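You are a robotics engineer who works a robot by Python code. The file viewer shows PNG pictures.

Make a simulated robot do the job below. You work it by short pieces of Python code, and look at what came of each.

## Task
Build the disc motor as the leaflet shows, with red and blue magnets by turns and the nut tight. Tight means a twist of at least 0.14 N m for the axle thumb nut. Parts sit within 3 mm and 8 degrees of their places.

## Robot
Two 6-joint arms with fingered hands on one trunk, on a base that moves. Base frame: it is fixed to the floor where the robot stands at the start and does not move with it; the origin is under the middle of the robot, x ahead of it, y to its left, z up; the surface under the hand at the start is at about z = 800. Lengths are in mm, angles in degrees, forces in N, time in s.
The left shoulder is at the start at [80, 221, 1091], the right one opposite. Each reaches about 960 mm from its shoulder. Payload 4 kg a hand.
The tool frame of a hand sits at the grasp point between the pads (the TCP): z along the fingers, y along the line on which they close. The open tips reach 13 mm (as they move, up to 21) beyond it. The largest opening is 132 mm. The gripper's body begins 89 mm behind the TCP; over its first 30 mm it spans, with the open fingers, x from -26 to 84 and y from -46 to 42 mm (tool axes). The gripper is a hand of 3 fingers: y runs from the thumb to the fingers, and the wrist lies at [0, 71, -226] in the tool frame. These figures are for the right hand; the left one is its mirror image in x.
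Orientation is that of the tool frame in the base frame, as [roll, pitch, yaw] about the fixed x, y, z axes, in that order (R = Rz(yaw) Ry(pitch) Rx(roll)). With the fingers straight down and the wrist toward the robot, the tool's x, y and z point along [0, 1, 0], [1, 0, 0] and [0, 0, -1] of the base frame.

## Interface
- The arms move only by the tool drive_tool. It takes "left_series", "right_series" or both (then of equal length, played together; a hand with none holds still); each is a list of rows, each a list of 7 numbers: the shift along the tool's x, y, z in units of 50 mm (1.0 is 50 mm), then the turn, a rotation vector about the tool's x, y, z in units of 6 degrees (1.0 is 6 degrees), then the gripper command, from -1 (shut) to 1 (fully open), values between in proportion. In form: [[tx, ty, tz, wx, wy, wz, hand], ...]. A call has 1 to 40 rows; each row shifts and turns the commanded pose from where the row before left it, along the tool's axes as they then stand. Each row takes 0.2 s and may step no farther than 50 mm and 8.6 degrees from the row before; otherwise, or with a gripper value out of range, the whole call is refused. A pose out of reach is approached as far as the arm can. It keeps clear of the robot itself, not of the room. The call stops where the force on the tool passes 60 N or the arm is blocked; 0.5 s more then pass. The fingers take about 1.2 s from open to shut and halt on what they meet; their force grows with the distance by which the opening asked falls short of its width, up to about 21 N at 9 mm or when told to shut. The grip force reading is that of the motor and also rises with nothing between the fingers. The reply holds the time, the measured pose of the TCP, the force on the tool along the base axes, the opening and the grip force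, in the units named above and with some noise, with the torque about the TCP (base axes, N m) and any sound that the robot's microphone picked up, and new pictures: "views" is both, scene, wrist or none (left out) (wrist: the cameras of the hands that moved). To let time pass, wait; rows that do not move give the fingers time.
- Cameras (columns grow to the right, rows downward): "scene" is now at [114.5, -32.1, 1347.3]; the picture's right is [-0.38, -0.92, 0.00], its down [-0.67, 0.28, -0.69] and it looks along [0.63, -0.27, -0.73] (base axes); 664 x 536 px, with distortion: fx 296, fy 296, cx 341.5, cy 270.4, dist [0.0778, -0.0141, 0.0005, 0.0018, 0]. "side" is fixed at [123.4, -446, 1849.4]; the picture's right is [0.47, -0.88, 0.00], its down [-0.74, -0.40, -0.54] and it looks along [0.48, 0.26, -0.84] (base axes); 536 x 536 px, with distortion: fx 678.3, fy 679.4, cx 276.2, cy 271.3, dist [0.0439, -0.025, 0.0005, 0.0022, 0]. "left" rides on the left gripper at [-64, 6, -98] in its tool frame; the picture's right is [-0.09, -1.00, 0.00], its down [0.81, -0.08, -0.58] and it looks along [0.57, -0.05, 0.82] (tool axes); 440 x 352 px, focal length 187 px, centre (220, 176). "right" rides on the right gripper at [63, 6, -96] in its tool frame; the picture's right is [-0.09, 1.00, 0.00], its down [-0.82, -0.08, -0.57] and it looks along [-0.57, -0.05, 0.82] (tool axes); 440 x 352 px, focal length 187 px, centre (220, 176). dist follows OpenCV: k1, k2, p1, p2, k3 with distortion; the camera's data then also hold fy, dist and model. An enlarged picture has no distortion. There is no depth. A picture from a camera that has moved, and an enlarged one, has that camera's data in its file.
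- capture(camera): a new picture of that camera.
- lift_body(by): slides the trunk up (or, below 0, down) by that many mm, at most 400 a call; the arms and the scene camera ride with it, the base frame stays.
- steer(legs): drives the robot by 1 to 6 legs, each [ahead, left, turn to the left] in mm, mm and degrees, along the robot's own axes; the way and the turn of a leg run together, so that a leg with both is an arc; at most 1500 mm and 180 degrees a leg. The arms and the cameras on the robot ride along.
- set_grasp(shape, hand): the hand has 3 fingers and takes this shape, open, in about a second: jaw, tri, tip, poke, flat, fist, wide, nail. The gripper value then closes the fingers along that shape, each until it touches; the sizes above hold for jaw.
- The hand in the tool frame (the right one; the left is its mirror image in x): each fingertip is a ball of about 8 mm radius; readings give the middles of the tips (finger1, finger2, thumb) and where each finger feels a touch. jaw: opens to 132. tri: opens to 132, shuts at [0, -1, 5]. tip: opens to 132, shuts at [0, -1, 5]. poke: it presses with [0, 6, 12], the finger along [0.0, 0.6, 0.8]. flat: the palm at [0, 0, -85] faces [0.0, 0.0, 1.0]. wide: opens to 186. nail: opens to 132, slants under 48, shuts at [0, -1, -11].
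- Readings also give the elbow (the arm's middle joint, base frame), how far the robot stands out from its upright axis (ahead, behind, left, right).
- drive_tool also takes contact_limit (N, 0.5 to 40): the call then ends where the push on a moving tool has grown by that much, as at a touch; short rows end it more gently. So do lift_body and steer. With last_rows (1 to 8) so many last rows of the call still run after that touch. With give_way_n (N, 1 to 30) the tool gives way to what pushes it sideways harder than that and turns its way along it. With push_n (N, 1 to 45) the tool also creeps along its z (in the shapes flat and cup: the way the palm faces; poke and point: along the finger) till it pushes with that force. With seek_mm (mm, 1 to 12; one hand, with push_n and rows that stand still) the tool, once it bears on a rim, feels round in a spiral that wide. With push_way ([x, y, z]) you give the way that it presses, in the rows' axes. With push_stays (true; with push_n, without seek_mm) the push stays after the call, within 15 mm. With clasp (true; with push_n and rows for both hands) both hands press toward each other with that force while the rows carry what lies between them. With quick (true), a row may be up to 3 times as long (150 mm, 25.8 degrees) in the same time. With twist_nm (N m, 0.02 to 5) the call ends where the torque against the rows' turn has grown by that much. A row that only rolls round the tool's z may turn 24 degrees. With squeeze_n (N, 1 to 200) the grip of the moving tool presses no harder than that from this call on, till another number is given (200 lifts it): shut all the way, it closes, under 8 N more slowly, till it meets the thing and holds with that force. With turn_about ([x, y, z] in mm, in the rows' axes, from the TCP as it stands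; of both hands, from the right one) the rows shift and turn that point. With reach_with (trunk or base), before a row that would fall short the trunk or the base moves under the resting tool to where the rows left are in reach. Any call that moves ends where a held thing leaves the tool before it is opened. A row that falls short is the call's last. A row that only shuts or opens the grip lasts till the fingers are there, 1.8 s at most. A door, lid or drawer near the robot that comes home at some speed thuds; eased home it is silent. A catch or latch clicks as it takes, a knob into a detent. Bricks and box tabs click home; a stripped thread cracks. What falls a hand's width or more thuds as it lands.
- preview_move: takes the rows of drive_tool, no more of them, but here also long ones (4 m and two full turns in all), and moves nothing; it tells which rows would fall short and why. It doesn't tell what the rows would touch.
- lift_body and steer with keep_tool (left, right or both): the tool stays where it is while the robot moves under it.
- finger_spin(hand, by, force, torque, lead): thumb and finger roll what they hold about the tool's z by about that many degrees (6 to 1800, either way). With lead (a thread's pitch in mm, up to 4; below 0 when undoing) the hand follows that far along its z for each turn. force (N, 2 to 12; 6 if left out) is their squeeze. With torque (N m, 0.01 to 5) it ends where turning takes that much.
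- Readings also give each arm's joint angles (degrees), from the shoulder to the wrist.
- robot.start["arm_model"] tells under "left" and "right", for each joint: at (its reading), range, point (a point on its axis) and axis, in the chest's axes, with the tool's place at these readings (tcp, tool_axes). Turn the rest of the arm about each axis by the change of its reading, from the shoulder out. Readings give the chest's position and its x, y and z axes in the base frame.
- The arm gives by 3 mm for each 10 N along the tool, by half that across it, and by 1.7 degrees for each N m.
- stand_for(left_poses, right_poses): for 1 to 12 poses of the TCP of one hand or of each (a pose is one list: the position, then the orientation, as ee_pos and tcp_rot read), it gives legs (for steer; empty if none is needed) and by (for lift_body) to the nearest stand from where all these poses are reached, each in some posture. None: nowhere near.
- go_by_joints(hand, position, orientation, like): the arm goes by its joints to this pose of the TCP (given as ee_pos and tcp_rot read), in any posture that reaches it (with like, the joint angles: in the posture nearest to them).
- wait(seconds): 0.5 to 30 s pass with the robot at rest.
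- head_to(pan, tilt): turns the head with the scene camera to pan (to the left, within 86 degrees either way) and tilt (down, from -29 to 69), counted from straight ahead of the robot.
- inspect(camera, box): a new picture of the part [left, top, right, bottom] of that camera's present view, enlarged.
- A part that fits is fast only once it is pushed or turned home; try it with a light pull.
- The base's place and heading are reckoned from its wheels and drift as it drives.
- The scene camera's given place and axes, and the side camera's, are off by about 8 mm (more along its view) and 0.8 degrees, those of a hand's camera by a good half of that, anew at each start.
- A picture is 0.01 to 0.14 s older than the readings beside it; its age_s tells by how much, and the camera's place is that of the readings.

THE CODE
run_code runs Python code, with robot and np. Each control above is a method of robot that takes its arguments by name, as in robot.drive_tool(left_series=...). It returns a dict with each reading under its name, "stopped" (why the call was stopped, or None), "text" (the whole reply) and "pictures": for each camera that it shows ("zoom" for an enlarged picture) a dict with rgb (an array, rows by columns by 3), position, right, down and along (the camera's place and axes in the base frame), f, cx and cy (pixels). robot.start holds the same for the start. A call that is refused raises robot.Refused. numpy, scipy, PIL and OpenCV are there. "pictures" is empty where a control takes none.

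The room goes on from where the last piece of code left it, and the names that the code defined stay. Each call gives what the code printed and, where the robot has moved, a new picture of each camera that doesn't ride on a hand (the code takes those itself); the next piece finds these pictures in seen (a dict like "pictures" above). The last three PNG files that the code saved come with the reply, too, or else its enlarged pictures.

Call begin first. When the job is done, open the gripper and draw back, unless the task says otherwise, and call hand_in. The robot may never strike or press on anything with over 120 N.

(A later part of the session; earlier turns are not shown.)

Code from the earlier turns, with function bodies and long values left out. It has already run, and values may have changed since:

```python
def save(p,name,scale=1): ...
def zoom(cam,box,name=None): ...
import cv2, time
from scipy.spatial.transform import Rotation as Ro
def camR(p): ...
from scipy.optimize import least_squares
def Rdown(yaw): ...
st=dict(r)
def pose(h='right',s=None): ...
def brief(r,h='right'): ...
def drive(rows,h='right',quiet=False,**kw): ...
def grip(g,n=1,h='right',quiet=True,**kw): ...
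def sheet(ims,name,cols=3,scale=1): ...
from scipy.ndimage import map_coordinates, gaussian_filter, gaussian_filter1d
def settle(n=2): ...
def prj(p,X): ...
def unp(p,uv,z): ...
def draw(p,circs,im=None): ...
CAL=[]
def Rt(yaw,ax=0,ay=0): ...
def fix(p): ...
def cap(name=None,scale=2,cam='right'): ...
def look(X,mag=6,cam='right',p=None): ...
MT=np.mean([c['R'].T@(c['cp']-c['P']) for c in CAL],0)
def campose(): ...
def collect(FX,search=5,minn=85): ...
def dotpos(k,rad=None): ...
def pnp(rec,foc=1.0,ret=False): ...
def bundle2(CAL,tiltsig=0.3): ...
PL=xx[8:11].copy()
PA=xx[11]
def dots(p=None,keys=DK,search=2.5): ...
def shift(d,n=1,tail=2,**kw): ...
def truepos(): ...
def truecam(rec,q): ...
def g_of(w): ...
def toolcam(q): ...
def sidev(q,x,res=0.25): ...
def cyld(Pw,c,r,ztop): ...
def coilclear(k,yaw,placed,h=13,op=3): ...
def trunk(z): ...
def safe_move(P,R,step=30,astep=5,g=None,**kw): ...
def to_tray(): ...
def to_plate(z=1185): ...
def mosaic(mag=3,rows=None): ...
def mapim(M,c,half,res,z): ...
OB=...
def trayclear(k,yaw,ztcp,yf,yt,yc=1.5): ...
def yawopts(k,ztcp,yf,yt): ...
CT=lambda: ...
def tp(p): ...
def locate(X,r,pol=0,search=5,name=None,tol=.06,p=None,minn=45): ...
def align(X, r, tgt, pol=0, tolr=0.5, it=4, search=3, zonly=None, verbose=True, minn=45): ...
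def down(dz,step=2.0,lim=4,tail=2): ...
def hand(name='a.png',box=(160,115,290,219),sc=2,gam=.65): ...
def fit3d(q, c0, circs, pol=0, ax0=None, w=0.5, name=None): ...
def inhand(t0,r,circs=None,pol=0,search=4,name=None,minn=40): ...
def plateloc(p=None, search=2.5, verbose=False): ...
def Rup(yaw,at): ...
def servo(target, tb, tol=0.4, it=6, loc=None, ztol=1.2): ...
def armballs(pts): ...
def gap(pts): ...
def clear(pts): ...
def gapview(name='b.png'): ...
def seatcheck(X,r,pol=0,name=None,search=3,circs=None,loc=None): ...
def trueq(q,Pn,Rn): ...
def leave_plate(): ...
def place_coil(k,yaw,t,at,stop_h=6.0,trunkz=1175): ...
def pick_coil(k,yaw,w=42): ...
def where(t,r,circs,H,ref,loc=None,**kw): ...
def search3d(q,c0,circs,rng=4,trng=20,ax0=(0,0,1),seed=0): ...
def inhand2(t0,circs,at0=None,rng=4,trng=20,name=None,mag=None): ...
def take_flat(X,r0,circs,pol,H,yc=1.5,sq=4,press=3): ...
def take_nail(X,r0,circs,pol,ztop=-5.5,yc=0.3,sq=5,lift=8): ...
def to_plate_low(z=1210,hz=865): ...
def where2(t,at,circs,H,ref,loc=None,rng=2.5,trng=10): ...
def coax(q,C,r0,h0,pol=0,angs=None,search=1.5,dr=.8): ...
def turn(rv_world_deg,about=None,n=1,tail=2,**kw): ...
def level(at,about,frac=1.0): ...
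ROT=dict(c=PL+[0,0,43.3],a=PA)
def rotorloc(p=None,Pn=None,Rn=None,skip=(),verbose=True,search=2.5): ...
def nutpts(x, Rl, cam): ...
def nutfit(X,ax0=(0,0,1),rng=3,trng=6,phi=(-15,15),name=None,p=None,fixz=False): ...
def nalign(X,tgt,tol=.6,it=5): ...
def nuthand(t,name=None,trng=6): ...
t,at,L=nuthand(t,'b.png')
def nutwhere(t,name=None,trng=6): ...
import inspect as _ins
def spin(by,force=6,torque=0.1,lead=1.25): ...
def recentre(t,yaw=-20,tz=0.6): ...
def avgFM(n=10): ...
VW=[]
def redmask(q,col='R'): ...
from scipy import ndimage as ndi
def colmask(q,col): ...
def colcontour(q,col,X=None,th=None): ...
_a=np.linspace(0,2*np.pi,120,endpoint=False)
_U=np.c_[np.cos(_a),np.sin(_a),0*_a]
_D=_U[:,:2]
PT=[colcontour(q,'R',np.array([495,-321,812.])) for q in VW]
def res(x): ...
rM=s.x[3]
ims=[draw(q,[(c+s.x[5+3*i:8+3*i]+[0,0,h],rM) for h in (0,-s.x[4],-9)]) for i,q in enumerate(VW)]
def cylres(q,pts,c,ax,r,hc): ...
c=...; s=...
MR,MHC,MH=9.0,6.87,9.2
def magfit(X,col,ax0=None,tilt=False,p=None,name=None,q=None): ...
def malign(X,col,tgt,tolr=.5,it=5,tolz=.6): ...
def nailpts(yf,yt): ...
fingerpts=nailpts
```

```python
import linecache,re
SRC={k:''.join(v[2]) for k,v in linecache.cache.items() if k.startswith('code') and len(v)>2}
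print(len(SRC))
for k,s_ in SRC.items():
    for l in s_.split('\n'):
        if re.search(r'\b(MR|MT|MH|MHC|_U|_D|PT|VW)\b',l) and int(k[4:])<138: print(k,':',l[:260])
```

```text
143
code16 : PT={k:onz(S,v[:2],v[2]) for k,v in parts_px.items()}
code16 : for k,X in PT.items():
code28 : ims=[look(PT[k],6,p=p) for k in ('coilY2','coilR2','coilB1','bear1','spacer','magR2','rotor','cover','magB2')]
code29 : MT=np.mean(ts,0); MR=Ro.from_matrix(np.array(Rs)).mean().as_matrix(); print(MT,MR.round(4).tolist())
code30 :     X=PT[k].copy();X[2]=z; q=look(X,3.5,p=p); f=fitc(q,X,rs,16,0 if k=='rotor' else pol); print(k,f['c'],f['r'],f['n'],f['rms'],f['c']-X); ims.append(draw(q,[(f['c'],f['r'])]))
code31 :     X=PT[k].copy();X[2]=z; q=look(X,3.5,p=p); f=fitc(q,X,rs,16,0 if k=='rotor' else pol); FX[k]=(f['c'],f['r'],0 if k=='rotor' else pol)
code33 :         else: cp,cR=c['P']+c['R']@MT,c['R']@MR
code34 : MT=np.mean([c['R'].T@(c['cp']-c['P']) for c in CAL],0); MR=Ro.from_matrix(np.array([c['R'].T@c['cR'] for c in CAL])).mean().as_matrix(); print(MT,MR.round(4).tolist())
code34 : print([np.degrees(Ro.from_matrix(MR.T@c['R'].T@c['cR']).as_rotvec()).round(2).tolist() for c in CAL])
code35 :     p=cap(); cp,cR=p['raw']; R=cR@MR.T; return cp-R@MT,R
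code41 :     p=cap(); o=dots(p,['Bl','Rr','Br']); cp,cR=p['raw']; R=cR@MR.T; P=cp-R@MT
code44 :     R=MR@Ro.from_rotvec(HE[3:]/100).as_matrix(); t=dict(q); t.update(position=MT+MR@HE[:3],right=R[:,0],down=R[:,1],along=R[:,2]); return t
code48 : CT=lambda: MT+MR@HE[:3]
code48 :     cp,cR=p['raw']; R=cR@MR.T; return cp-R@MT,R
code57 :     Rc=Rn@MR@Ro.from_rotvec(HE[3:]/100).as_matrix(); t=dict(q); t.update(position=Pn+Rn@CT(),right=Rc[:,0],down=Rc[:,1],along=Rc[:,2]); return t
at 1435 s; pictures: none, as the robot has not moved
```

```python
MT2=np.mean([c['R'].T@(c['cp']-c['P']) for c in CAL],0); MR=Ro.from_matrix(np.array([c['R'].T@c['cR'] for c in CAL])).mean().as_matrix(); print(MT,MT2,MR.round(4))
MGR=9.0
src=_ins.getsource(magfit).replace('MR','MGR'); exec(src); MAGSRC=src
p=cap(); P,R=tp(p); print(P,pose()[0],np.degrees(Ro.from_matrix(R.T@pose()[1]).as_rotvec()))
L=malign([493,-319.5,814.4],'R',(0,2,None),tolr=.8); save(L['im'],'a.png',1.8); print(st['right_fingertips'])
```

```text
[ 62.98   5.98 -96.44] [ 62.92   6.12 -96.36] [[-0.09 -0.81 -0.57]
 [ 1.   -0.08 -0.05]
 [-0.   -0.58  0.82]]
[ 494.   -322.49  834.47] [ 493.3 -322.8  834.9] [ 0.01 -0.15  0.07]
  tool [-2.01 -0.85 20.03] n 305 308 d [1.47 3.15 0.  ] z 814.4
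  tool [ 0.46  1.82 19.92] n 309 314 d [ 0.39 -0.31  0.  ] z 814.2
[[11.8, 23.0, -11.2], [-12.3, 22.7, -9.9], [0.1, -22.6, -12.2]]
at 1436 s; pictures: scene, side, a.png
```

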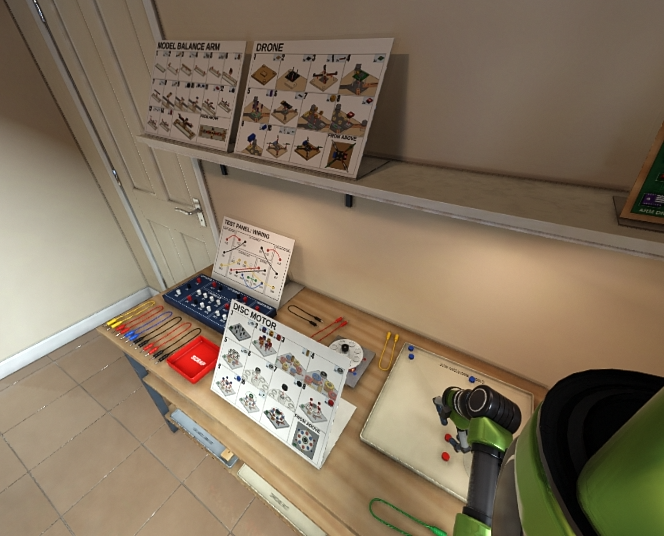

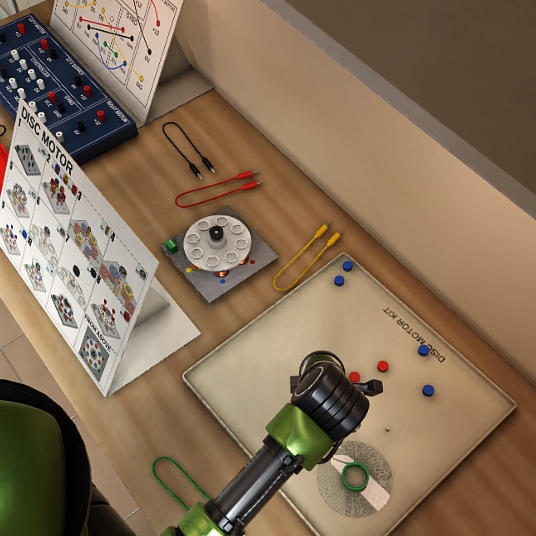

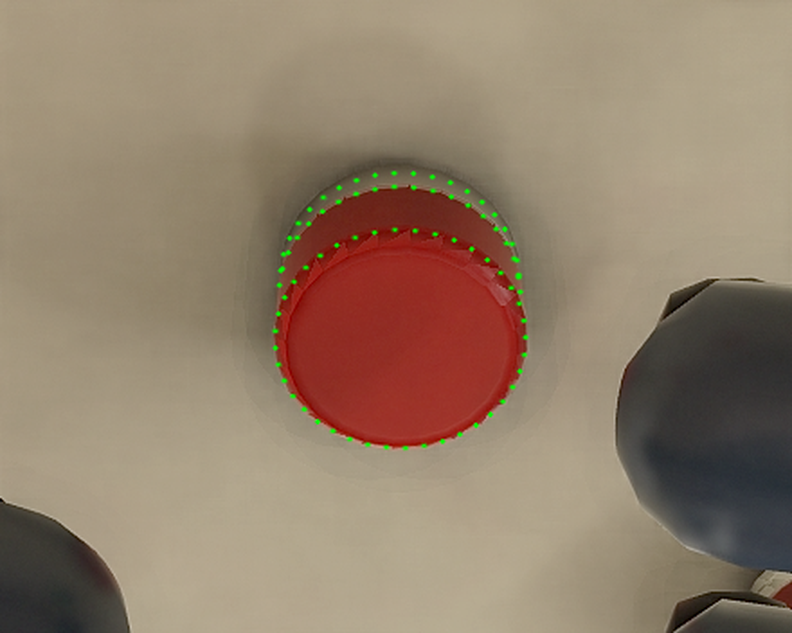

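```python
for n in range(2,len(CAL)+1):
    m=np.mean([c['R'].T@(c['cp']-c['P']) for c in CAL[:n]],0)
    if np.allclose(m,MT,atol=1e-6): MR=Ro.from_matrix(np.array([c['R'].T@c['cR'] for c in CAL[:n]])).mean().as_matrix(); print('exact with',n)
ZT=-9.0
r=down(L['t'][2]-ZT-3.5,2.5,lim=3.5); assert not r['stopped']
L=malign(L['c'],'R',(0,2,ZT),tolr=.5,it=7); im1=L['im']
r=drive([[0,0,0,0,0,0,-1]]*3,squeeze_n=5); print(r['right_fingertips'])
L=magfit(L['c'],'R',tilt=True); print(L['t'],np.degrees(L['at'][:2]),L['n'],L['N']); im2=L['im']
r=shift([0,0,8],n=4); brief(r); P,R=pose()
L=magfit(P+R@L['t'],'R',tilt=True); print(L['t'],np.degrees(L['at'][:2]),L['n'],L['N'])
sheet([im1,im2,L['im'],(255*(L['q']['rgb']/255.)**.5).astype(np.uint8)],'a.png',2,1.5)
```

```text
exact with 12
  down 25.420263482982214 went 24.6 F [-0.5, 0.4, 0.0] stop None
  tool [ 1.56  2.05 -5.35] n 339 360 d [ 0.73 -1.4  -3.64] z 814.8
  tool [-0.37  3.05 -9.19] n 341 362 d [-1.1  -0.2   0.19] z 815.2
  tool [ 0.15  1.07 -9.28] n 349 360 d [0.88 0.33 0.28] z 814.9
  tool [ 0.43  2.72 -8.56] n 341 369 d [-0.41 -0.74 -0.44] z 815.2
  tool [-0.44  1.85 -9.68] n 342 361 d [-0.09  0.46  0.68] z 815.2
  tool [ 0.44  1.99 -8.8 ] n 343 365 d [ 0.23 -0.38 -0.2 ] z 815.0
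t 1443.5 pos [494.3, -319.1, 806.1] rot [-180.0, -0.2, -60.3] F [-0.6, -0.1, -0.5] M [-0.04, 0.01, 0.0] w 9.8 gf 3.9 stop None
   > right_touch: [[7.4, 7.9, -6.5], [-6.6, 7.1, -7.0], [-0.6, -7.5, -10.6]]
[[12.0, 14.1, -10.8], [-12.0, 12.3, -10.4], [0.6, -14.5, -11.8]]
[ 0.76  2.02 -9.94] [-0.69  0.16] 176 208
t 1444.8 pos [494.2, -320.8, 813.2] rot [-180.0, -0.2, -60.3] F [-0.4, -0.2, -1.2] M [0.0, 0.0, -0.01] w 9.8 gf 3.6 stop None
   > right_touch: [[7.1, 9.3, -6.6], [-7.2, 7.0, -7.8], [0.0, -6.1, -10.2]]
[ 0.49  2.21 -9.56] [-0.18  0.12] 169 194
at 1445 s; pictures: scene, side, a.png
```

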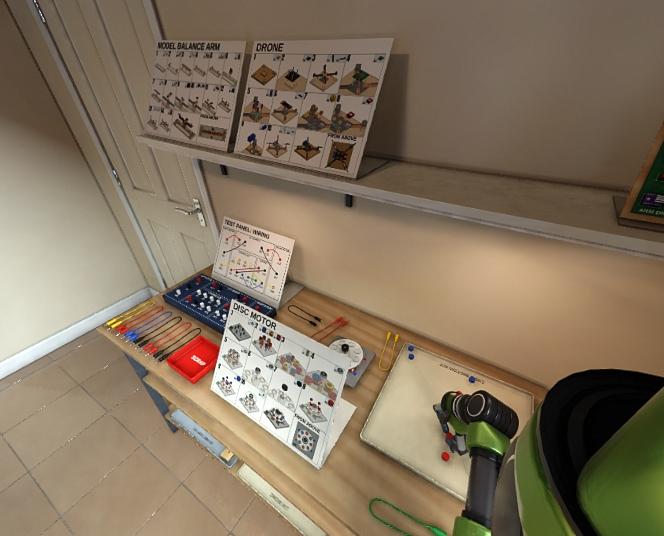

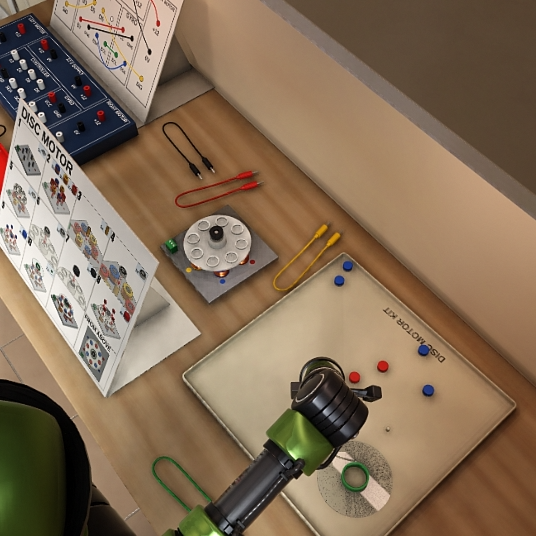

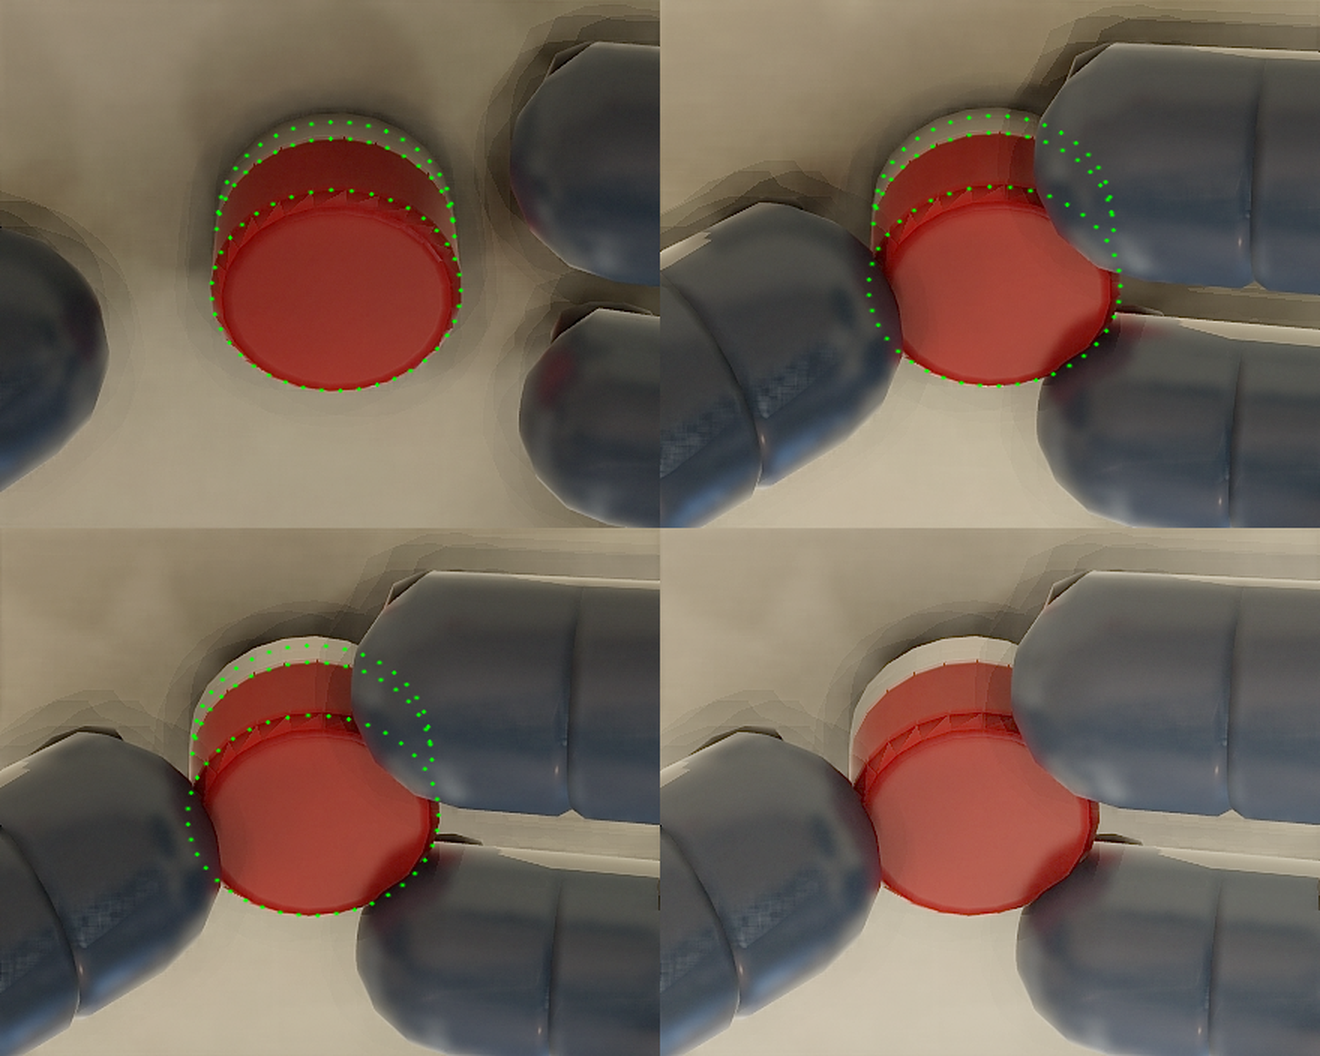

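```python
tM=L['t']; del OB['magR2']
p=cap(); P,R=tp(p); q=fix(zoom('right',[110,90,350,282]))
o=((q['rgb']/255.)**.55*255).astype(np.uint8); o=cv2.resize(o,None,fx=2.5,fy=2.5,interpolation=cv2.INTER_CUBIC)
def gridplane(x,col):
    for y in range(-70,80,10):
        for z in range(-70,10,10):
            if x==0 and y>0 or x!=0 and y<10: continue
            u,v=(prj(q,P+R@np.array([x,y,z]))[0])*2.5; cv2.circle(o,(int(u),int(v)),2,col,-1)
            if y%20==0 and z%20==10 : cv2.putText(o,f'{y},{z}',(int(u)+3,int(v)-2),0,0.35,col,1)
gridplane(0,(0,255,0)); gridplane(12,(255,255,0))
save(o,'a.png'); print(st['right_fingertips'])
```

```text
[[12.0, 14.1, -10.8], [-12.0, 12.3, -10.4], [0.4, -13.3, -11.8]]
at 1445 s; pictures: a.png
```

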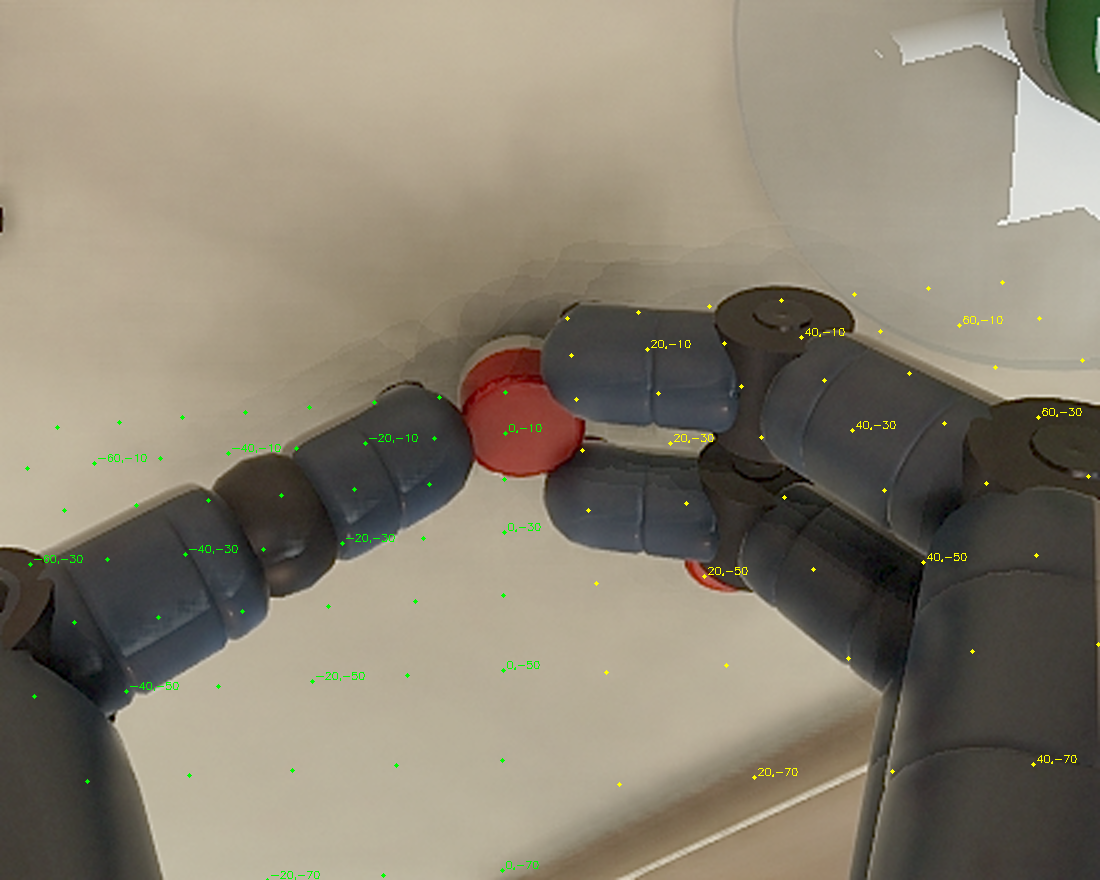

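```python
def nailpts(yf,yt):
    out=[]
    F=[(yf,-11,8.5),(yf+19.5,-17.5,8.7),(yf+41,-38,10.5)]
    for x,pl in ((12,F),(-12,F),(0,[(-yt,-12,9.0),(-yt-16,-25,9),(-yt-38,-42,11)])):
        pl=np.array(pl,float)
        for a,b in zip(pl[:-1],pl[1:]):
            for s in np.linspace(0,1,10): v=a+(b-a)*s; out.append([x,*v])
    return np.array(out)
fingerpts=nailpts
def pocketclear(theta,blue,up=0,t=(0.3,2.2,-9.6)):
    # rotor frame: pocket at (45,0), rim top z=0; tool y points along theta
    R=Rdown(theta); c=99
    for yf,yt in ((13.5,14),(18.5,18.5)):
        F=nailpts(yf,yt); Pw=np.array([45,0,6.4+up])+(F[:,:3]-np.array(t))@R.T
        obs=[((0,0),17,11),((0,0),13,29.5)]+([((45*np.cos(a),45*np.sin(a)),9,7.2) for a in np.radians([45,-45])] if blue else [])
        for o,r_,h in obs: c=min(c,(cyld(Pw,o,r_,h)-F[:,3]).min())
    return c
for th in range(0,181,10): print(th,[round(float(pocketclear(th,b,u)),1) for b in (0,1) for u in (0,2.5)])
for k in ['magR1','magR3','magR4','magB1','magB2','magB3','magB4']: yawopts(k,806,22,22)
```

```text
0 [9.1, 9.1, -5.8, -3.5]
10 [11.8, 11.8, -6.0, -3.8]
20 [14.6, 14.6, -5.0, -3.1]
30 [12.7, 12.7, -4.3, -2.4]
40 [8.4, 8.8, -2.5, -0.9]
50 [3.9, 4.7, 0.5, 1.7]
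60 [-0.5, -0.4, -0.5, -0.4]
70 [-7.8, -7.4, -7.8, -7.4]
80 [-13.4, -12.5, -13.4, -12.5]
90 [-15.0, -13.7, -15.0, -13.7]
100 [-13.4, -12.5, -13.4, -12.5]
110 [-7.2, -6.8, -7.2, -6.8]
120 [0.1, 0.2, 0.1, 0.2]
130 [4.5, 5.2, 0.0, 1.2]
140 [9.0, 9.4, -2.8, -1.2]
150 [13.3, 13.3, -4.4, -2.5]
160 [15.1, 15.1, -4.7, -2.8]
170 [12.3, 12.3, -5.8, -3.6]
180 [9.7, 9.7, -5.8, -3.5]
magR1 [(-90, 13.8, 306), (-80, 15.2, 312), (-70, 17.9, 308), (-60, 14.8, 301), (-50, 11.0, 296), (-40, 8.5, 293), (-30, 7.3, 294), (-20, 7.0, 295), (-10, 7.2, 293)]
magR3 [(-90, 1.0, 161), (-80, -3.4, 167), (-70, -4.8, 163), (-60, -4.2, 156), (-50, -1.3, 151), (-40, -3.8, 149), (-30, -4.8, 149), (-20, -4.1, 150), (-10, -0.2, 148), (0, -4.2, 150)]
magR4 [(-90, 6.0, 111), (-80, 10.9, 118), (-70, 13.2, 114), (-60, 18.0, 106), (-50, 23.1, 102), (-40, 27.2, 99), (-30, 22.7, 99), (-20, 19.8, 100), (-10, 19.8, 99), (0, 20.9, 100)]
magB1 [(-80, -8.4, 26), (-70, -8.4, 22), (-60, -8.4, 14), (-50, -7.6, 9), (-40, -5.7, 7)]
magB2 [(-80, 0.1, 64), (-70, 2.6, 60), (-60, 6.2, 53), (-50, 4.7, 48), (-40, 3.0, 45), (-30, 2.1, 46), (-20, 1.8, 47), (-10, 2.1, 45)]
magB3 [(-90, 3.1, 37), (-80, 4.8, 43), (-70, 7.3, 39), (-60, 10.7, 32), (-50, 12.2, 27), (-40, 13.2, 24), (-30, 17.0, 25), (-20, 19.3, 26), (-10, 13.3, 24), (0, 7.4, 25)]
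magB4 [(-100, 29.1, 79), (-90, 26.3, 83), (-80, 21.4, 90), (-70, 18.5, 86), (-60, 17.9, 78), (-50, 19.8, 73), (-40, 23.8, 71), (-30, 29.5, 71), (-20, 28.0, 72), (-10, 24.7, 71), (0, 24.1, 72)]
at 1445 s; pictures: none, as the robot has not moved
```

```python
print([(th,[round(float(pocketclear(th,1,u)),1) for u in (0,2.5)]) for th in range(48,62,2)])
print([(th,round(float(pocketclear(th,0,0)),1)) for th in range(-50,1,10)])
MB=10.4
def maghand(t,col,at=None,n=2,name=None):
    o=[]
    for i in range(n):
        p=cap(); P,R=tp(p); L=magfit(P+R@np.array(t),col,ax0=R@(np.array(at) if at is not None else np.array([0,0,-1.])),tilt=True,p=p,name=name); o.append(np.r_[L['t'],L['at']])
    o=np.mean(o,0); print('  mag in hand',o[:3],'tilt',np.degrees(o[3:5]),L['n'],L['N']); return o[:3],o[3:]/np.linalg.norm(o[3:]),L
def pocket(i,x=None):
    c,a=(ROT['c'],ROT['a']) if x is None else (x[:3],x[3]); a=np.radians(a+45*i); return c+[45*np.cos(a),45*np.sin(a),-11]
def pocketerr(i,tb,verbose=False):
    p=cap()
    try: Pn,Rn,ks=plateloc(p)
    except AssertionError: Pn,Rn=tp(p); ks=[]
    x=rotorloc(p,Pn,Rn,skip=(i,),verbose=verbose)
    if len(ks)>=2: ROT['a']=x[3]
    e=Pn+Rn@tb-pocket(i,x); print('  bottom rel rim',e,'rotor',round(x[3]-PA,1),ks); return e
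ROT['c']=PL+[0.22,0.61,43.7]; ROT['a']=PA-1.38
t,at,L=maghand(tM,'R')
P,R=pose(); safe_move([P[0],P[1],850],R,step=7); t,at,L=maghand(t,'R')
safe_move([690,-150,880],Rt(-20),step=9,astep=2); trunk(1200); t,at,L=maghand(t,'R')
R=Rt(-10); T=pocket(0)
safe_move([T[0],T[1]-20,890],R,step=8,astep=2); safe_move(T+[0,0,14]-R@(t-at*MB),R,step=6); settle(3)
t,at,L=maghand(t,'R',name='b.png'); e=pocketerr(0,t-at*MB,True); hand('a.png',box=(120,70,330,238))
brief(st)
```

```text
[(48, [-0.2, 1.1]), (50, [0.5, 1.7]), (52, [1.2, 2.3]), (54, [2.0, 2.9]), (56, [1.3, 2.3]), (58, [0.4, 0.9]), (60, [-0.5, -0.4])]
[(-50, -7.4), (-40, -3.4), (-30, 1.1), (-20, 4.4), (-10, 6.7), (0, 9.1)]
  mag in hand [ 0.46  2.22 -9.5 ] tilt [0.02 0.09] 166 200
  mag in hand [ 0.08  2.22 -8.84] tilt [1.21 0.73] 198 233
  mag in hand [  4.23   2.74 -15.24] tilt [-6.23 -5.22] 143 198
  mag in hand [ 0.88  2.08 -9.96] tilt [1.05 0.03] 141 193
  rotor hub top rel plate [ 0.16  0.55 43.66] angle-PA -1.36 tilt [ 0.04 -0.01] [1, 5] rms 0.045
  bottom rel rim [-5.84  1.77  8.86] rotor -1.4 ['Yf', 'Bl']
t 1462.3 pos [737.4, -23.9, 855.4] rot [-179.7, 0.3, -9.9] F [-0.2, -0.1, -0.1] M [0.03, 0.02, 0.03] w 9.1 gf 4.8 stop None
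   > right_touch: [[7.7, 8.0, -4.9], [-5.9, 7.6, -7.2], [-0.9, -6.2, -10.1]]
at 1462 s; pictures: scene, side, b.png, a.png
```

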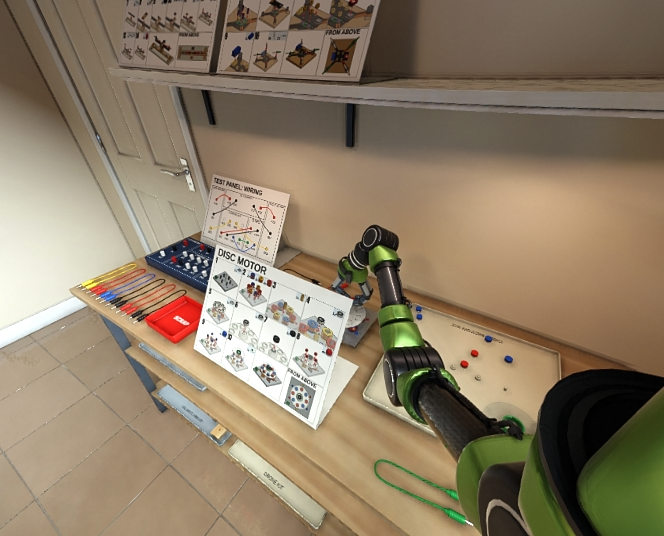

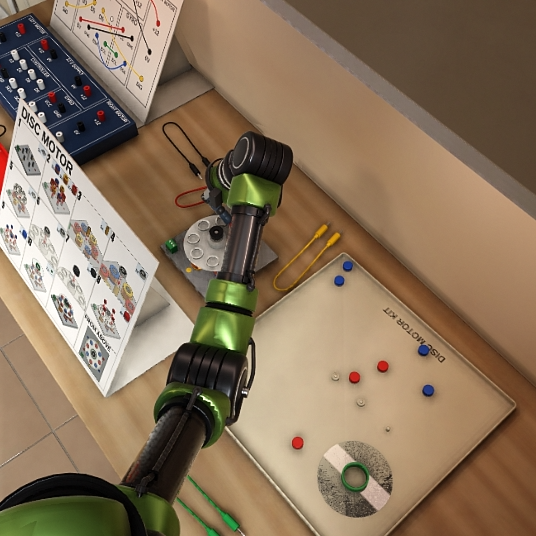

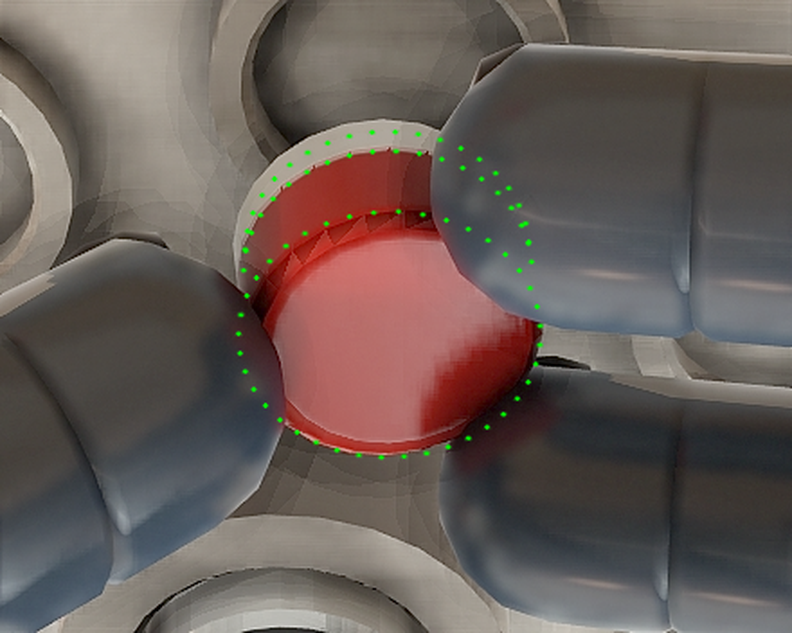

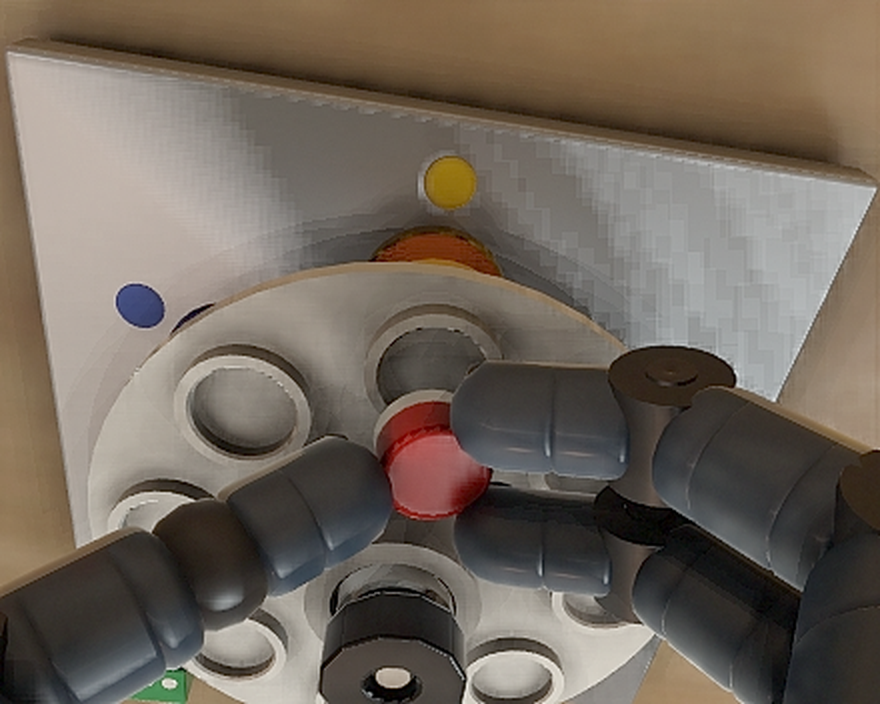

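```python
def colmask(q,col):
    im=gaussian_filter(q['rgb'].astype(np.float32),(.7,.7,0))+3; Rr,Gg,Bb=im[...,0],im[...,1],im[...,2]
    m=((Rr-Gg)-np.maximum(Gg-Bb,0))/im.max(2) if col=='R' else (Bb-np.maximum(Rr,Gg))/im.max(2)
    top=np.maximum(ndi.maximum_filter(gaussian_filter(m,1),9),0.42 if col=='R' else 0.5)
    return m/top
def colcontour(q,col,X=None,th=0.55):
    m=colmask(q,col); S=3; mb=cv2.resize(m,None,fx=S,fy=S,interpolation=cv2.INTER_LINEAR)>th
    mb=cv2.morphologyEx(mb.astype(np.uint8),cv2.MORPH_OPEN,np.ones((5,5),np.uint8))
    cs,_=cv2.findContours(mb,cv2.RETR_EXTERNAL,cv2.CHAIN_APPROX_NONE)
    cs=[c for c in cs if cv2.contourArea(c)>3000]; assert cs,'no blob'
    u=prj(q,X)[0]*S; c=max(cs,key=lambda c: cv2.pointPolygonTest(c,(float(u[0]),float(u[1])),True))
    pts=c[::4,0].astype(float); cen=pts.mean(0); n=(pts-cen); n/=np.linalg.norm(n,axis=1)[:,None]
    pts=(pts+0.5+0.5*n)/S; H,W=m.shape; ok=(pts[:,0]>2)&(pts[:,0]<W-2)&(pts[:,1]>2)&(pts[:,1]<H-2)
    return pts[ok]
def magdraw(q,c,ax,pts=None):
    o=((q['rgb']/255.)**.65*255).astype(np.uint8); R2=Ro.align_vectors([ax],[[0,0,1]])[0].as_matrix()
    for h in (0,MHC,MB):
        W=c+(_U[::3]*MGR-[0,0,h])@R2.T
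        if h: W=W[((W-c+ax*h)@(q['position']-c))>0]
        for u,v in prj(q,W): cv2.circle(o,(int(u*16),int(v*16)),12,(0,255,0),-1,cv2.LINE_AA,4)
    return o
def maghand(t,col,at=None,n=2,name=None,px=0.4):
    o=[]; t=np.array(t,float)
    for i in range(n):
        p=cap(); P,R=tp(p); q=look(P+R@(t+[0,0,3]),6,p=p); P,R=tp(q); pts=colcontour(q,col,P+R@(t+[0,0,1.5]))
        axf=lambda x: np.array([x[3]/9,x[4]/9,-1])/np.linalg.norm([x[3]/9,x[4]/9,1])
        f=lambda x: cylres(q,pts,P+R@x[:3],R@axf(x),MGR,MHC)
        x=np.r_[t,0,0] if at is None else np.r_[t,at[0]*9,at[1]*9]
        for fs in (0.4,0.15,0.07):
            g=lambda x: np.r_[fs*np.sqrt(np.log1p((f(x)/fs)**2))*np.sign(f(x))/0.2,(x[0]-px)/0.35,(x[2]-t[2])/2,x[3:]/0.5]
            x=least_squares(g,x).x
        e=f(x); o.append(np.r_[x[:3],axf(x)])
    o=np.mean(o,0); L=dict(im=magdraw(q,P+R@x[:3],R@axf(x)),n=int((abs(e)<.12).sum()),N=len(e),q=q)
    if name: save(L['im'],name,1.8)
    print('  mag in hand',o[:3],'tilt',np.degrees(o[3:5]),L['n'],L['N']); assert L['n']>90,'poor fit'
    return o[:3],o[3:]/np.linalg.norm(o[3:]),L
def pocketerr(i,tb,verbose=False,skip=()):
    p=cap()
    try: Pn,Rn,ks=plateloc(p)
    except AssertionError: Pn,Rn=tp(p); ks=[]
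    x=rotorloc(p,Pn,Rn,skip=skip,verbose=verbose)
    if len(ks)>=2: ROT['a']=x[3]
    e=Pn+Rn@tb-pocket(i,x); print('  bottom rel rim',e,'rotor',round(x[3]-PA,1),ks); return e
def pservo(i,tb,h,tol=0.35,it=7):
    for k in range(it):
        e=pocketerr(i,tb); d=np.array([0,0,h])-e
        if np.linalg.norm(d[:2])<tol and abs(d[2])<1.0 or k==it-1: break
        if abs(d[2])<.7: d[2]=0
        shift(d*(1 if np.linalg.norm(d)>1.5 else 0.8),n=max(1,int(np.linalg.norm(d)/3)))
    return e
t,at,L=maghand([0.4,2.2,-9.4],'R',n=3); tb=t-at*MB
e=pservo(0,tb,7,tol=1); e=pservo(0,tb,2.5); t,at,L=maghand(t,'R',at,name='b.png'); e=pocketerr(0,t-at*MB,True); hand('a.png',box=(170,105,280,193))
```

```text
mag in hand [ 0.11  1.99 -8.71] tilt [1.45 1.73] 184 467
  bottom rel rim [-6.61  2.32  7.62] rotor -1.4 ['Yf', 'Bl']
  bottom rel rim [ 0.58 -0.23  7.74] rotor -1.4 ['Yf', 'Bl']
  bottom rel rim [ 0.58 -0.2   7.73] rotor -1.4 ['Yf', 'Bl']
  bottom rel rim [0.3  0.47 2.8 ] rotor -1.4 ['Yf', 'Bl']
  bottom rel rim [0.09 0.09 3.06] rotor -1.4 ['Yf', 'Bl']
  mag in hand [ 0.04  2.03 -8.61] tilt [0.8 1.9] 192 456
  rotor hub top rel plate [ 0.1   0.54 43.53] angle-PA -1.44 tilt [0.1  0.02] [3, 5, 6] rms 0.054
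  bottom rel rim [0.15 0.1  2.97] rotor -1.4 ['Yf', 'Bl']
at 1465 s; pictures: scene, side, b.png, a.png
```

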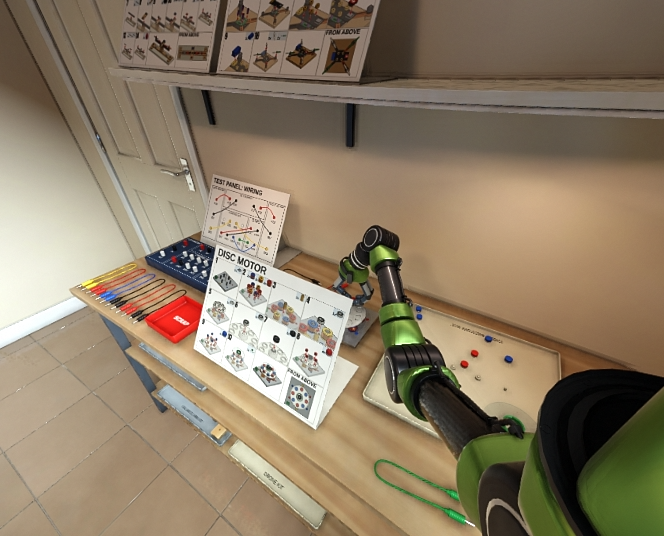

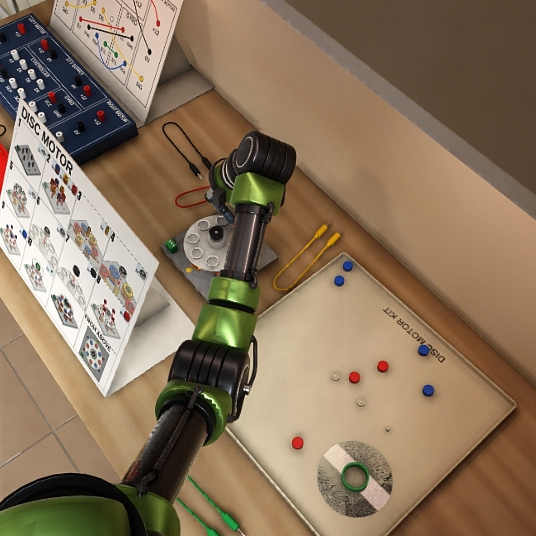

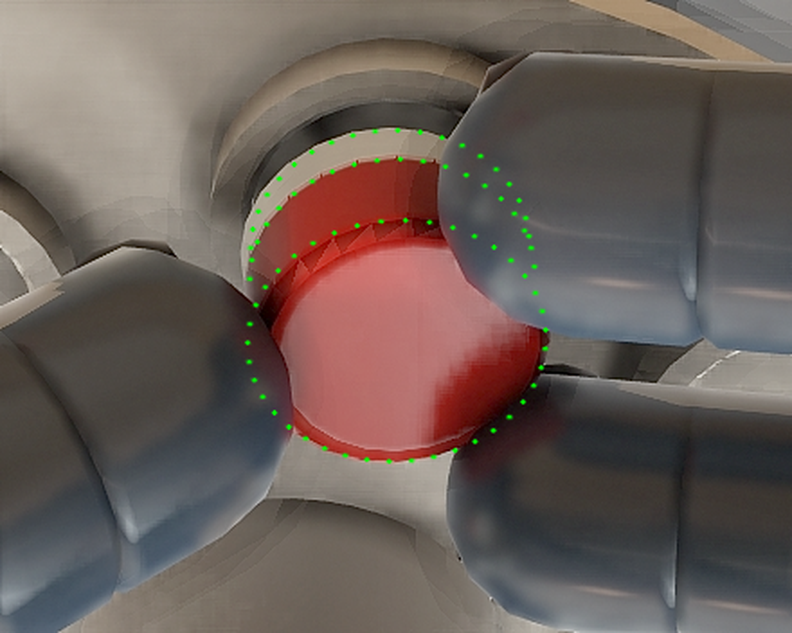

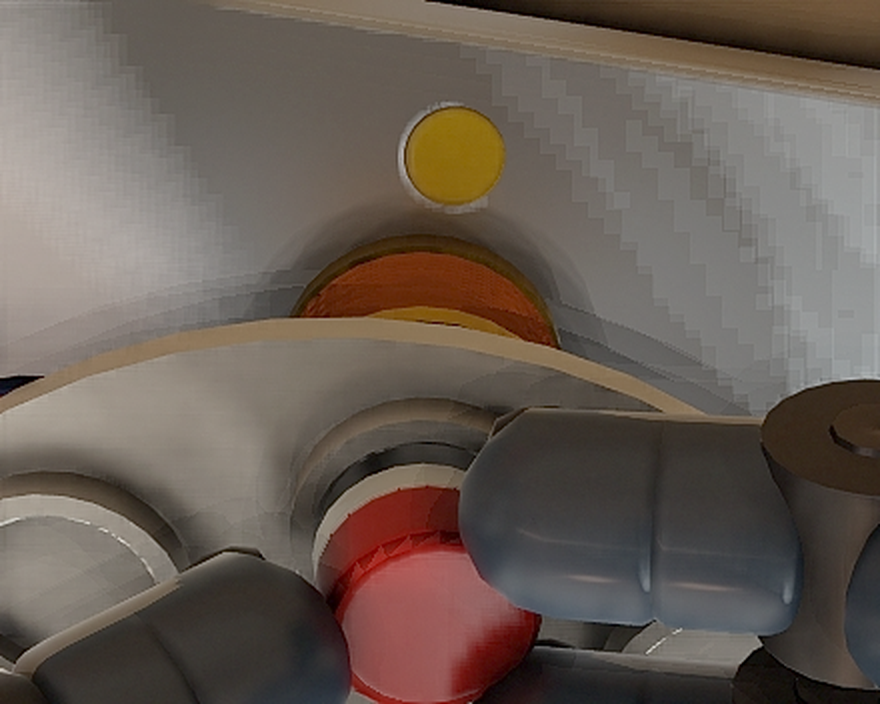

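```python
ims=[]
F0,M0,_=avgFM(6)
for k in range(6):
    r=shift([0,0,-1.0],n=1,tail=2); F,M,_=avgFM(3)
    t,at,L=maghand(t,'R',at,n=1); e=pocketerr(0,t-at*MB); print(k,'F',(F-F0).round(1)); ims.append(L['im'])
    if F[2]-F0[2]>1.2 or np.linalg.norm(e[:2])>0.7 and e[2]<2 or e[2]<-2.8: break
sheet(ims,'a.png',3,1.2)
```

```text
mag in hand [ 0.14  1.78 -8.11] tilt [ 2.03 -1.01] 183 467
  bottom rel rim [-0.18 -0.55  1.62] rotor -1.4 ['Yf', 'Bl']
0 F [ 0.3  0.4 -0.3]
  mag in hand [ 0.14  1.84 -8.11] tilt [ 1.83 -0.07] 198 480
  bottom rel rim [-0.6  -0.12  0.09] rotor -1.4 ['Yf', 'Bl']
1 F [-0.4  0.5  0.4]
  mag in hand [ 0.09  1.82 -8.02] tilt [2.   0.16] 201 474
  bottom rel rim [-1.19  0.39 -1.54] rotor -1.4 ['Yf', 'Bl']
2 F [-0.4  0.6  0.5]
at 1471 s; pictures: scene, side, a.png
```

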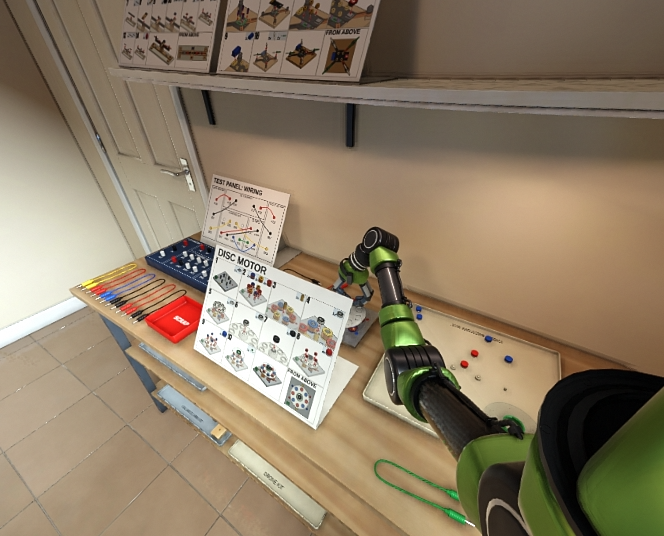

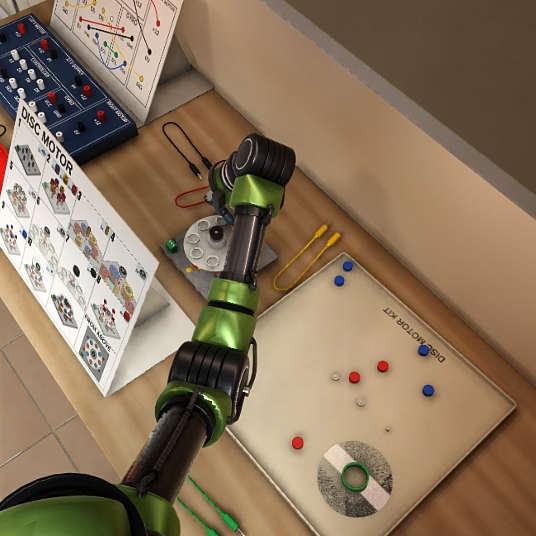

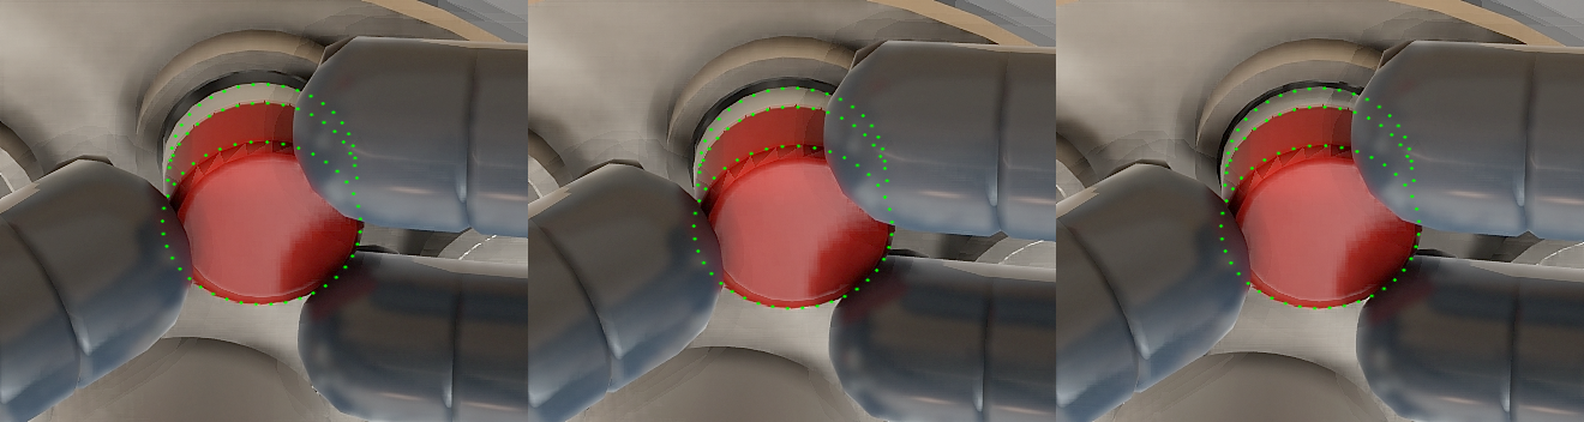

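```python
ims=[]
for k in range(2):
    r=shift([0.4 if k==0 else 0,0,-0.8],n=1,tail=2); F,M,_=avgFM(4)
    t,at,L=maghand(t,'R',at,n=1); e=pocketerr(0,t-at*MB); print(k,'F',(F-F0).round(1)); ims.append((255*(L['q']['rgb']/255.)**.6).astype(np.uint8))
    if F[2]-F0[2]>1.2 or e[2]<-2.8: break
sheet(ims,'a.png',2,1.7)
```

```text
mag in hand [ 0.37  2.03 -8.66] tilt [ 1.23 -0.88] 146 448
  bottom rel rim [-0.68  0.04 -1.63] rotor -0.9 ['Yf', 'Bl']
0 F [-0.2  0.1  0.2]
  mag in hand [ 0.04  2.05 -7.95] tilt [2.05 1.98] 169 452
  bottom rel rim [-1.23  0.16 -3.1 ] rotor -0.8 ['Yf', 'Bl']
1 F [-0.3  0.6  0.1]
at 1476 s; pictures: scene, side, a.png
```

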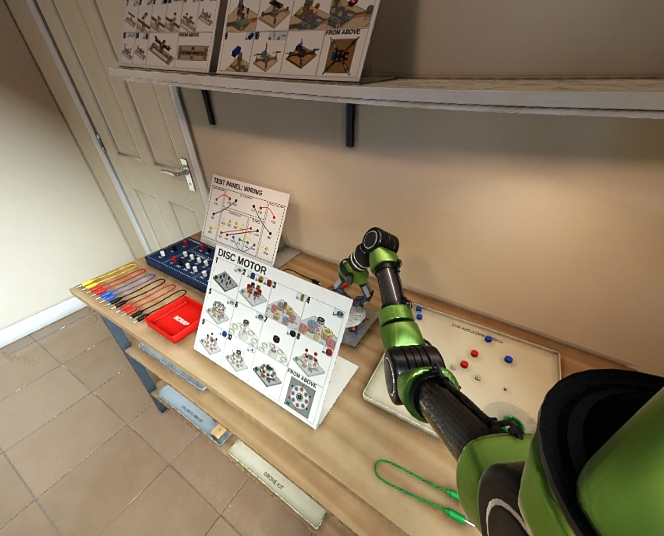

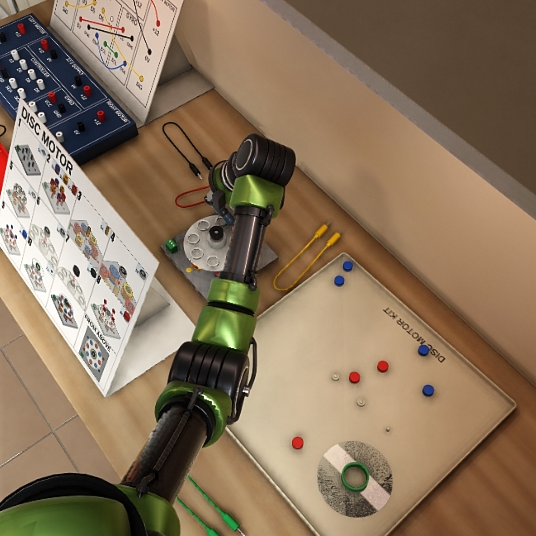

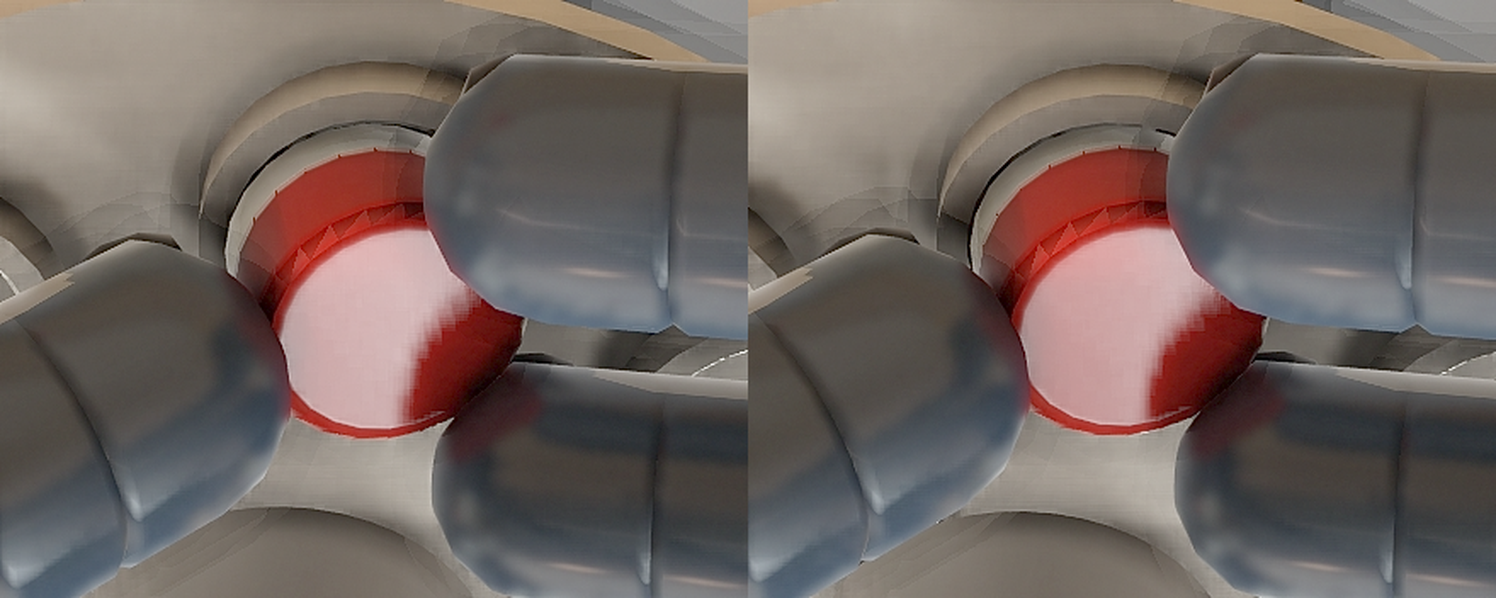

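```python
def magseat(i,col,name=None):
    p=cap()
    try: Pn,Rn,ks=plateloc(p)
    except AssertionError: Pn,Rn=tp(p); ks=[]
    x=rotorloc(p,Pn,Rn,verbose=False); q=trueq(look(pocket(i,x)+[0,0,3],6,p=p),Pn,Rn)
    L=magfit(pocket(i,x)+[0,0,6],col,q=q,tilt=True); L0=magfit(pocket(i,x)+[0,0,6],col,q=q)
    print('  seat',i,col,'top rel rim',L0['c']-pocket(i,x),'free fit',L['c']-pocket(i,x),'tilt',np.degrees(L['ax'][:2]),L['n'],L['N'],'rotor',round(x[3]-PA,1),ks)
    if name: save(L0['im'],name,1.8)
    return L0
r=grip(g_of(20),3); print(r['right_fingertips'],r['right_ft_force'])
r=shift([0,0,12],n=4); r=grip(g_of(34),2); settle()
L=magseat(0,'R','a.png'); hand('b.png',box=(120,70,330,238))
```

```text
[[12.3, 18.1, -10.8], [-11.7, 18.2, -10.7], [0.2, -19.0, -12.0]] [-0.3, -0.1, -0.2]
  seat 0 R top rel rim [-0.94  0.    5.61] free fit [-0.94  0.    5.59] tilt [ 0.11 -0.03] 311 363 rotor -0.8 ['Yf', 'Bl']
at 1480 s; pictures: scene, side, a.png, b.png
```

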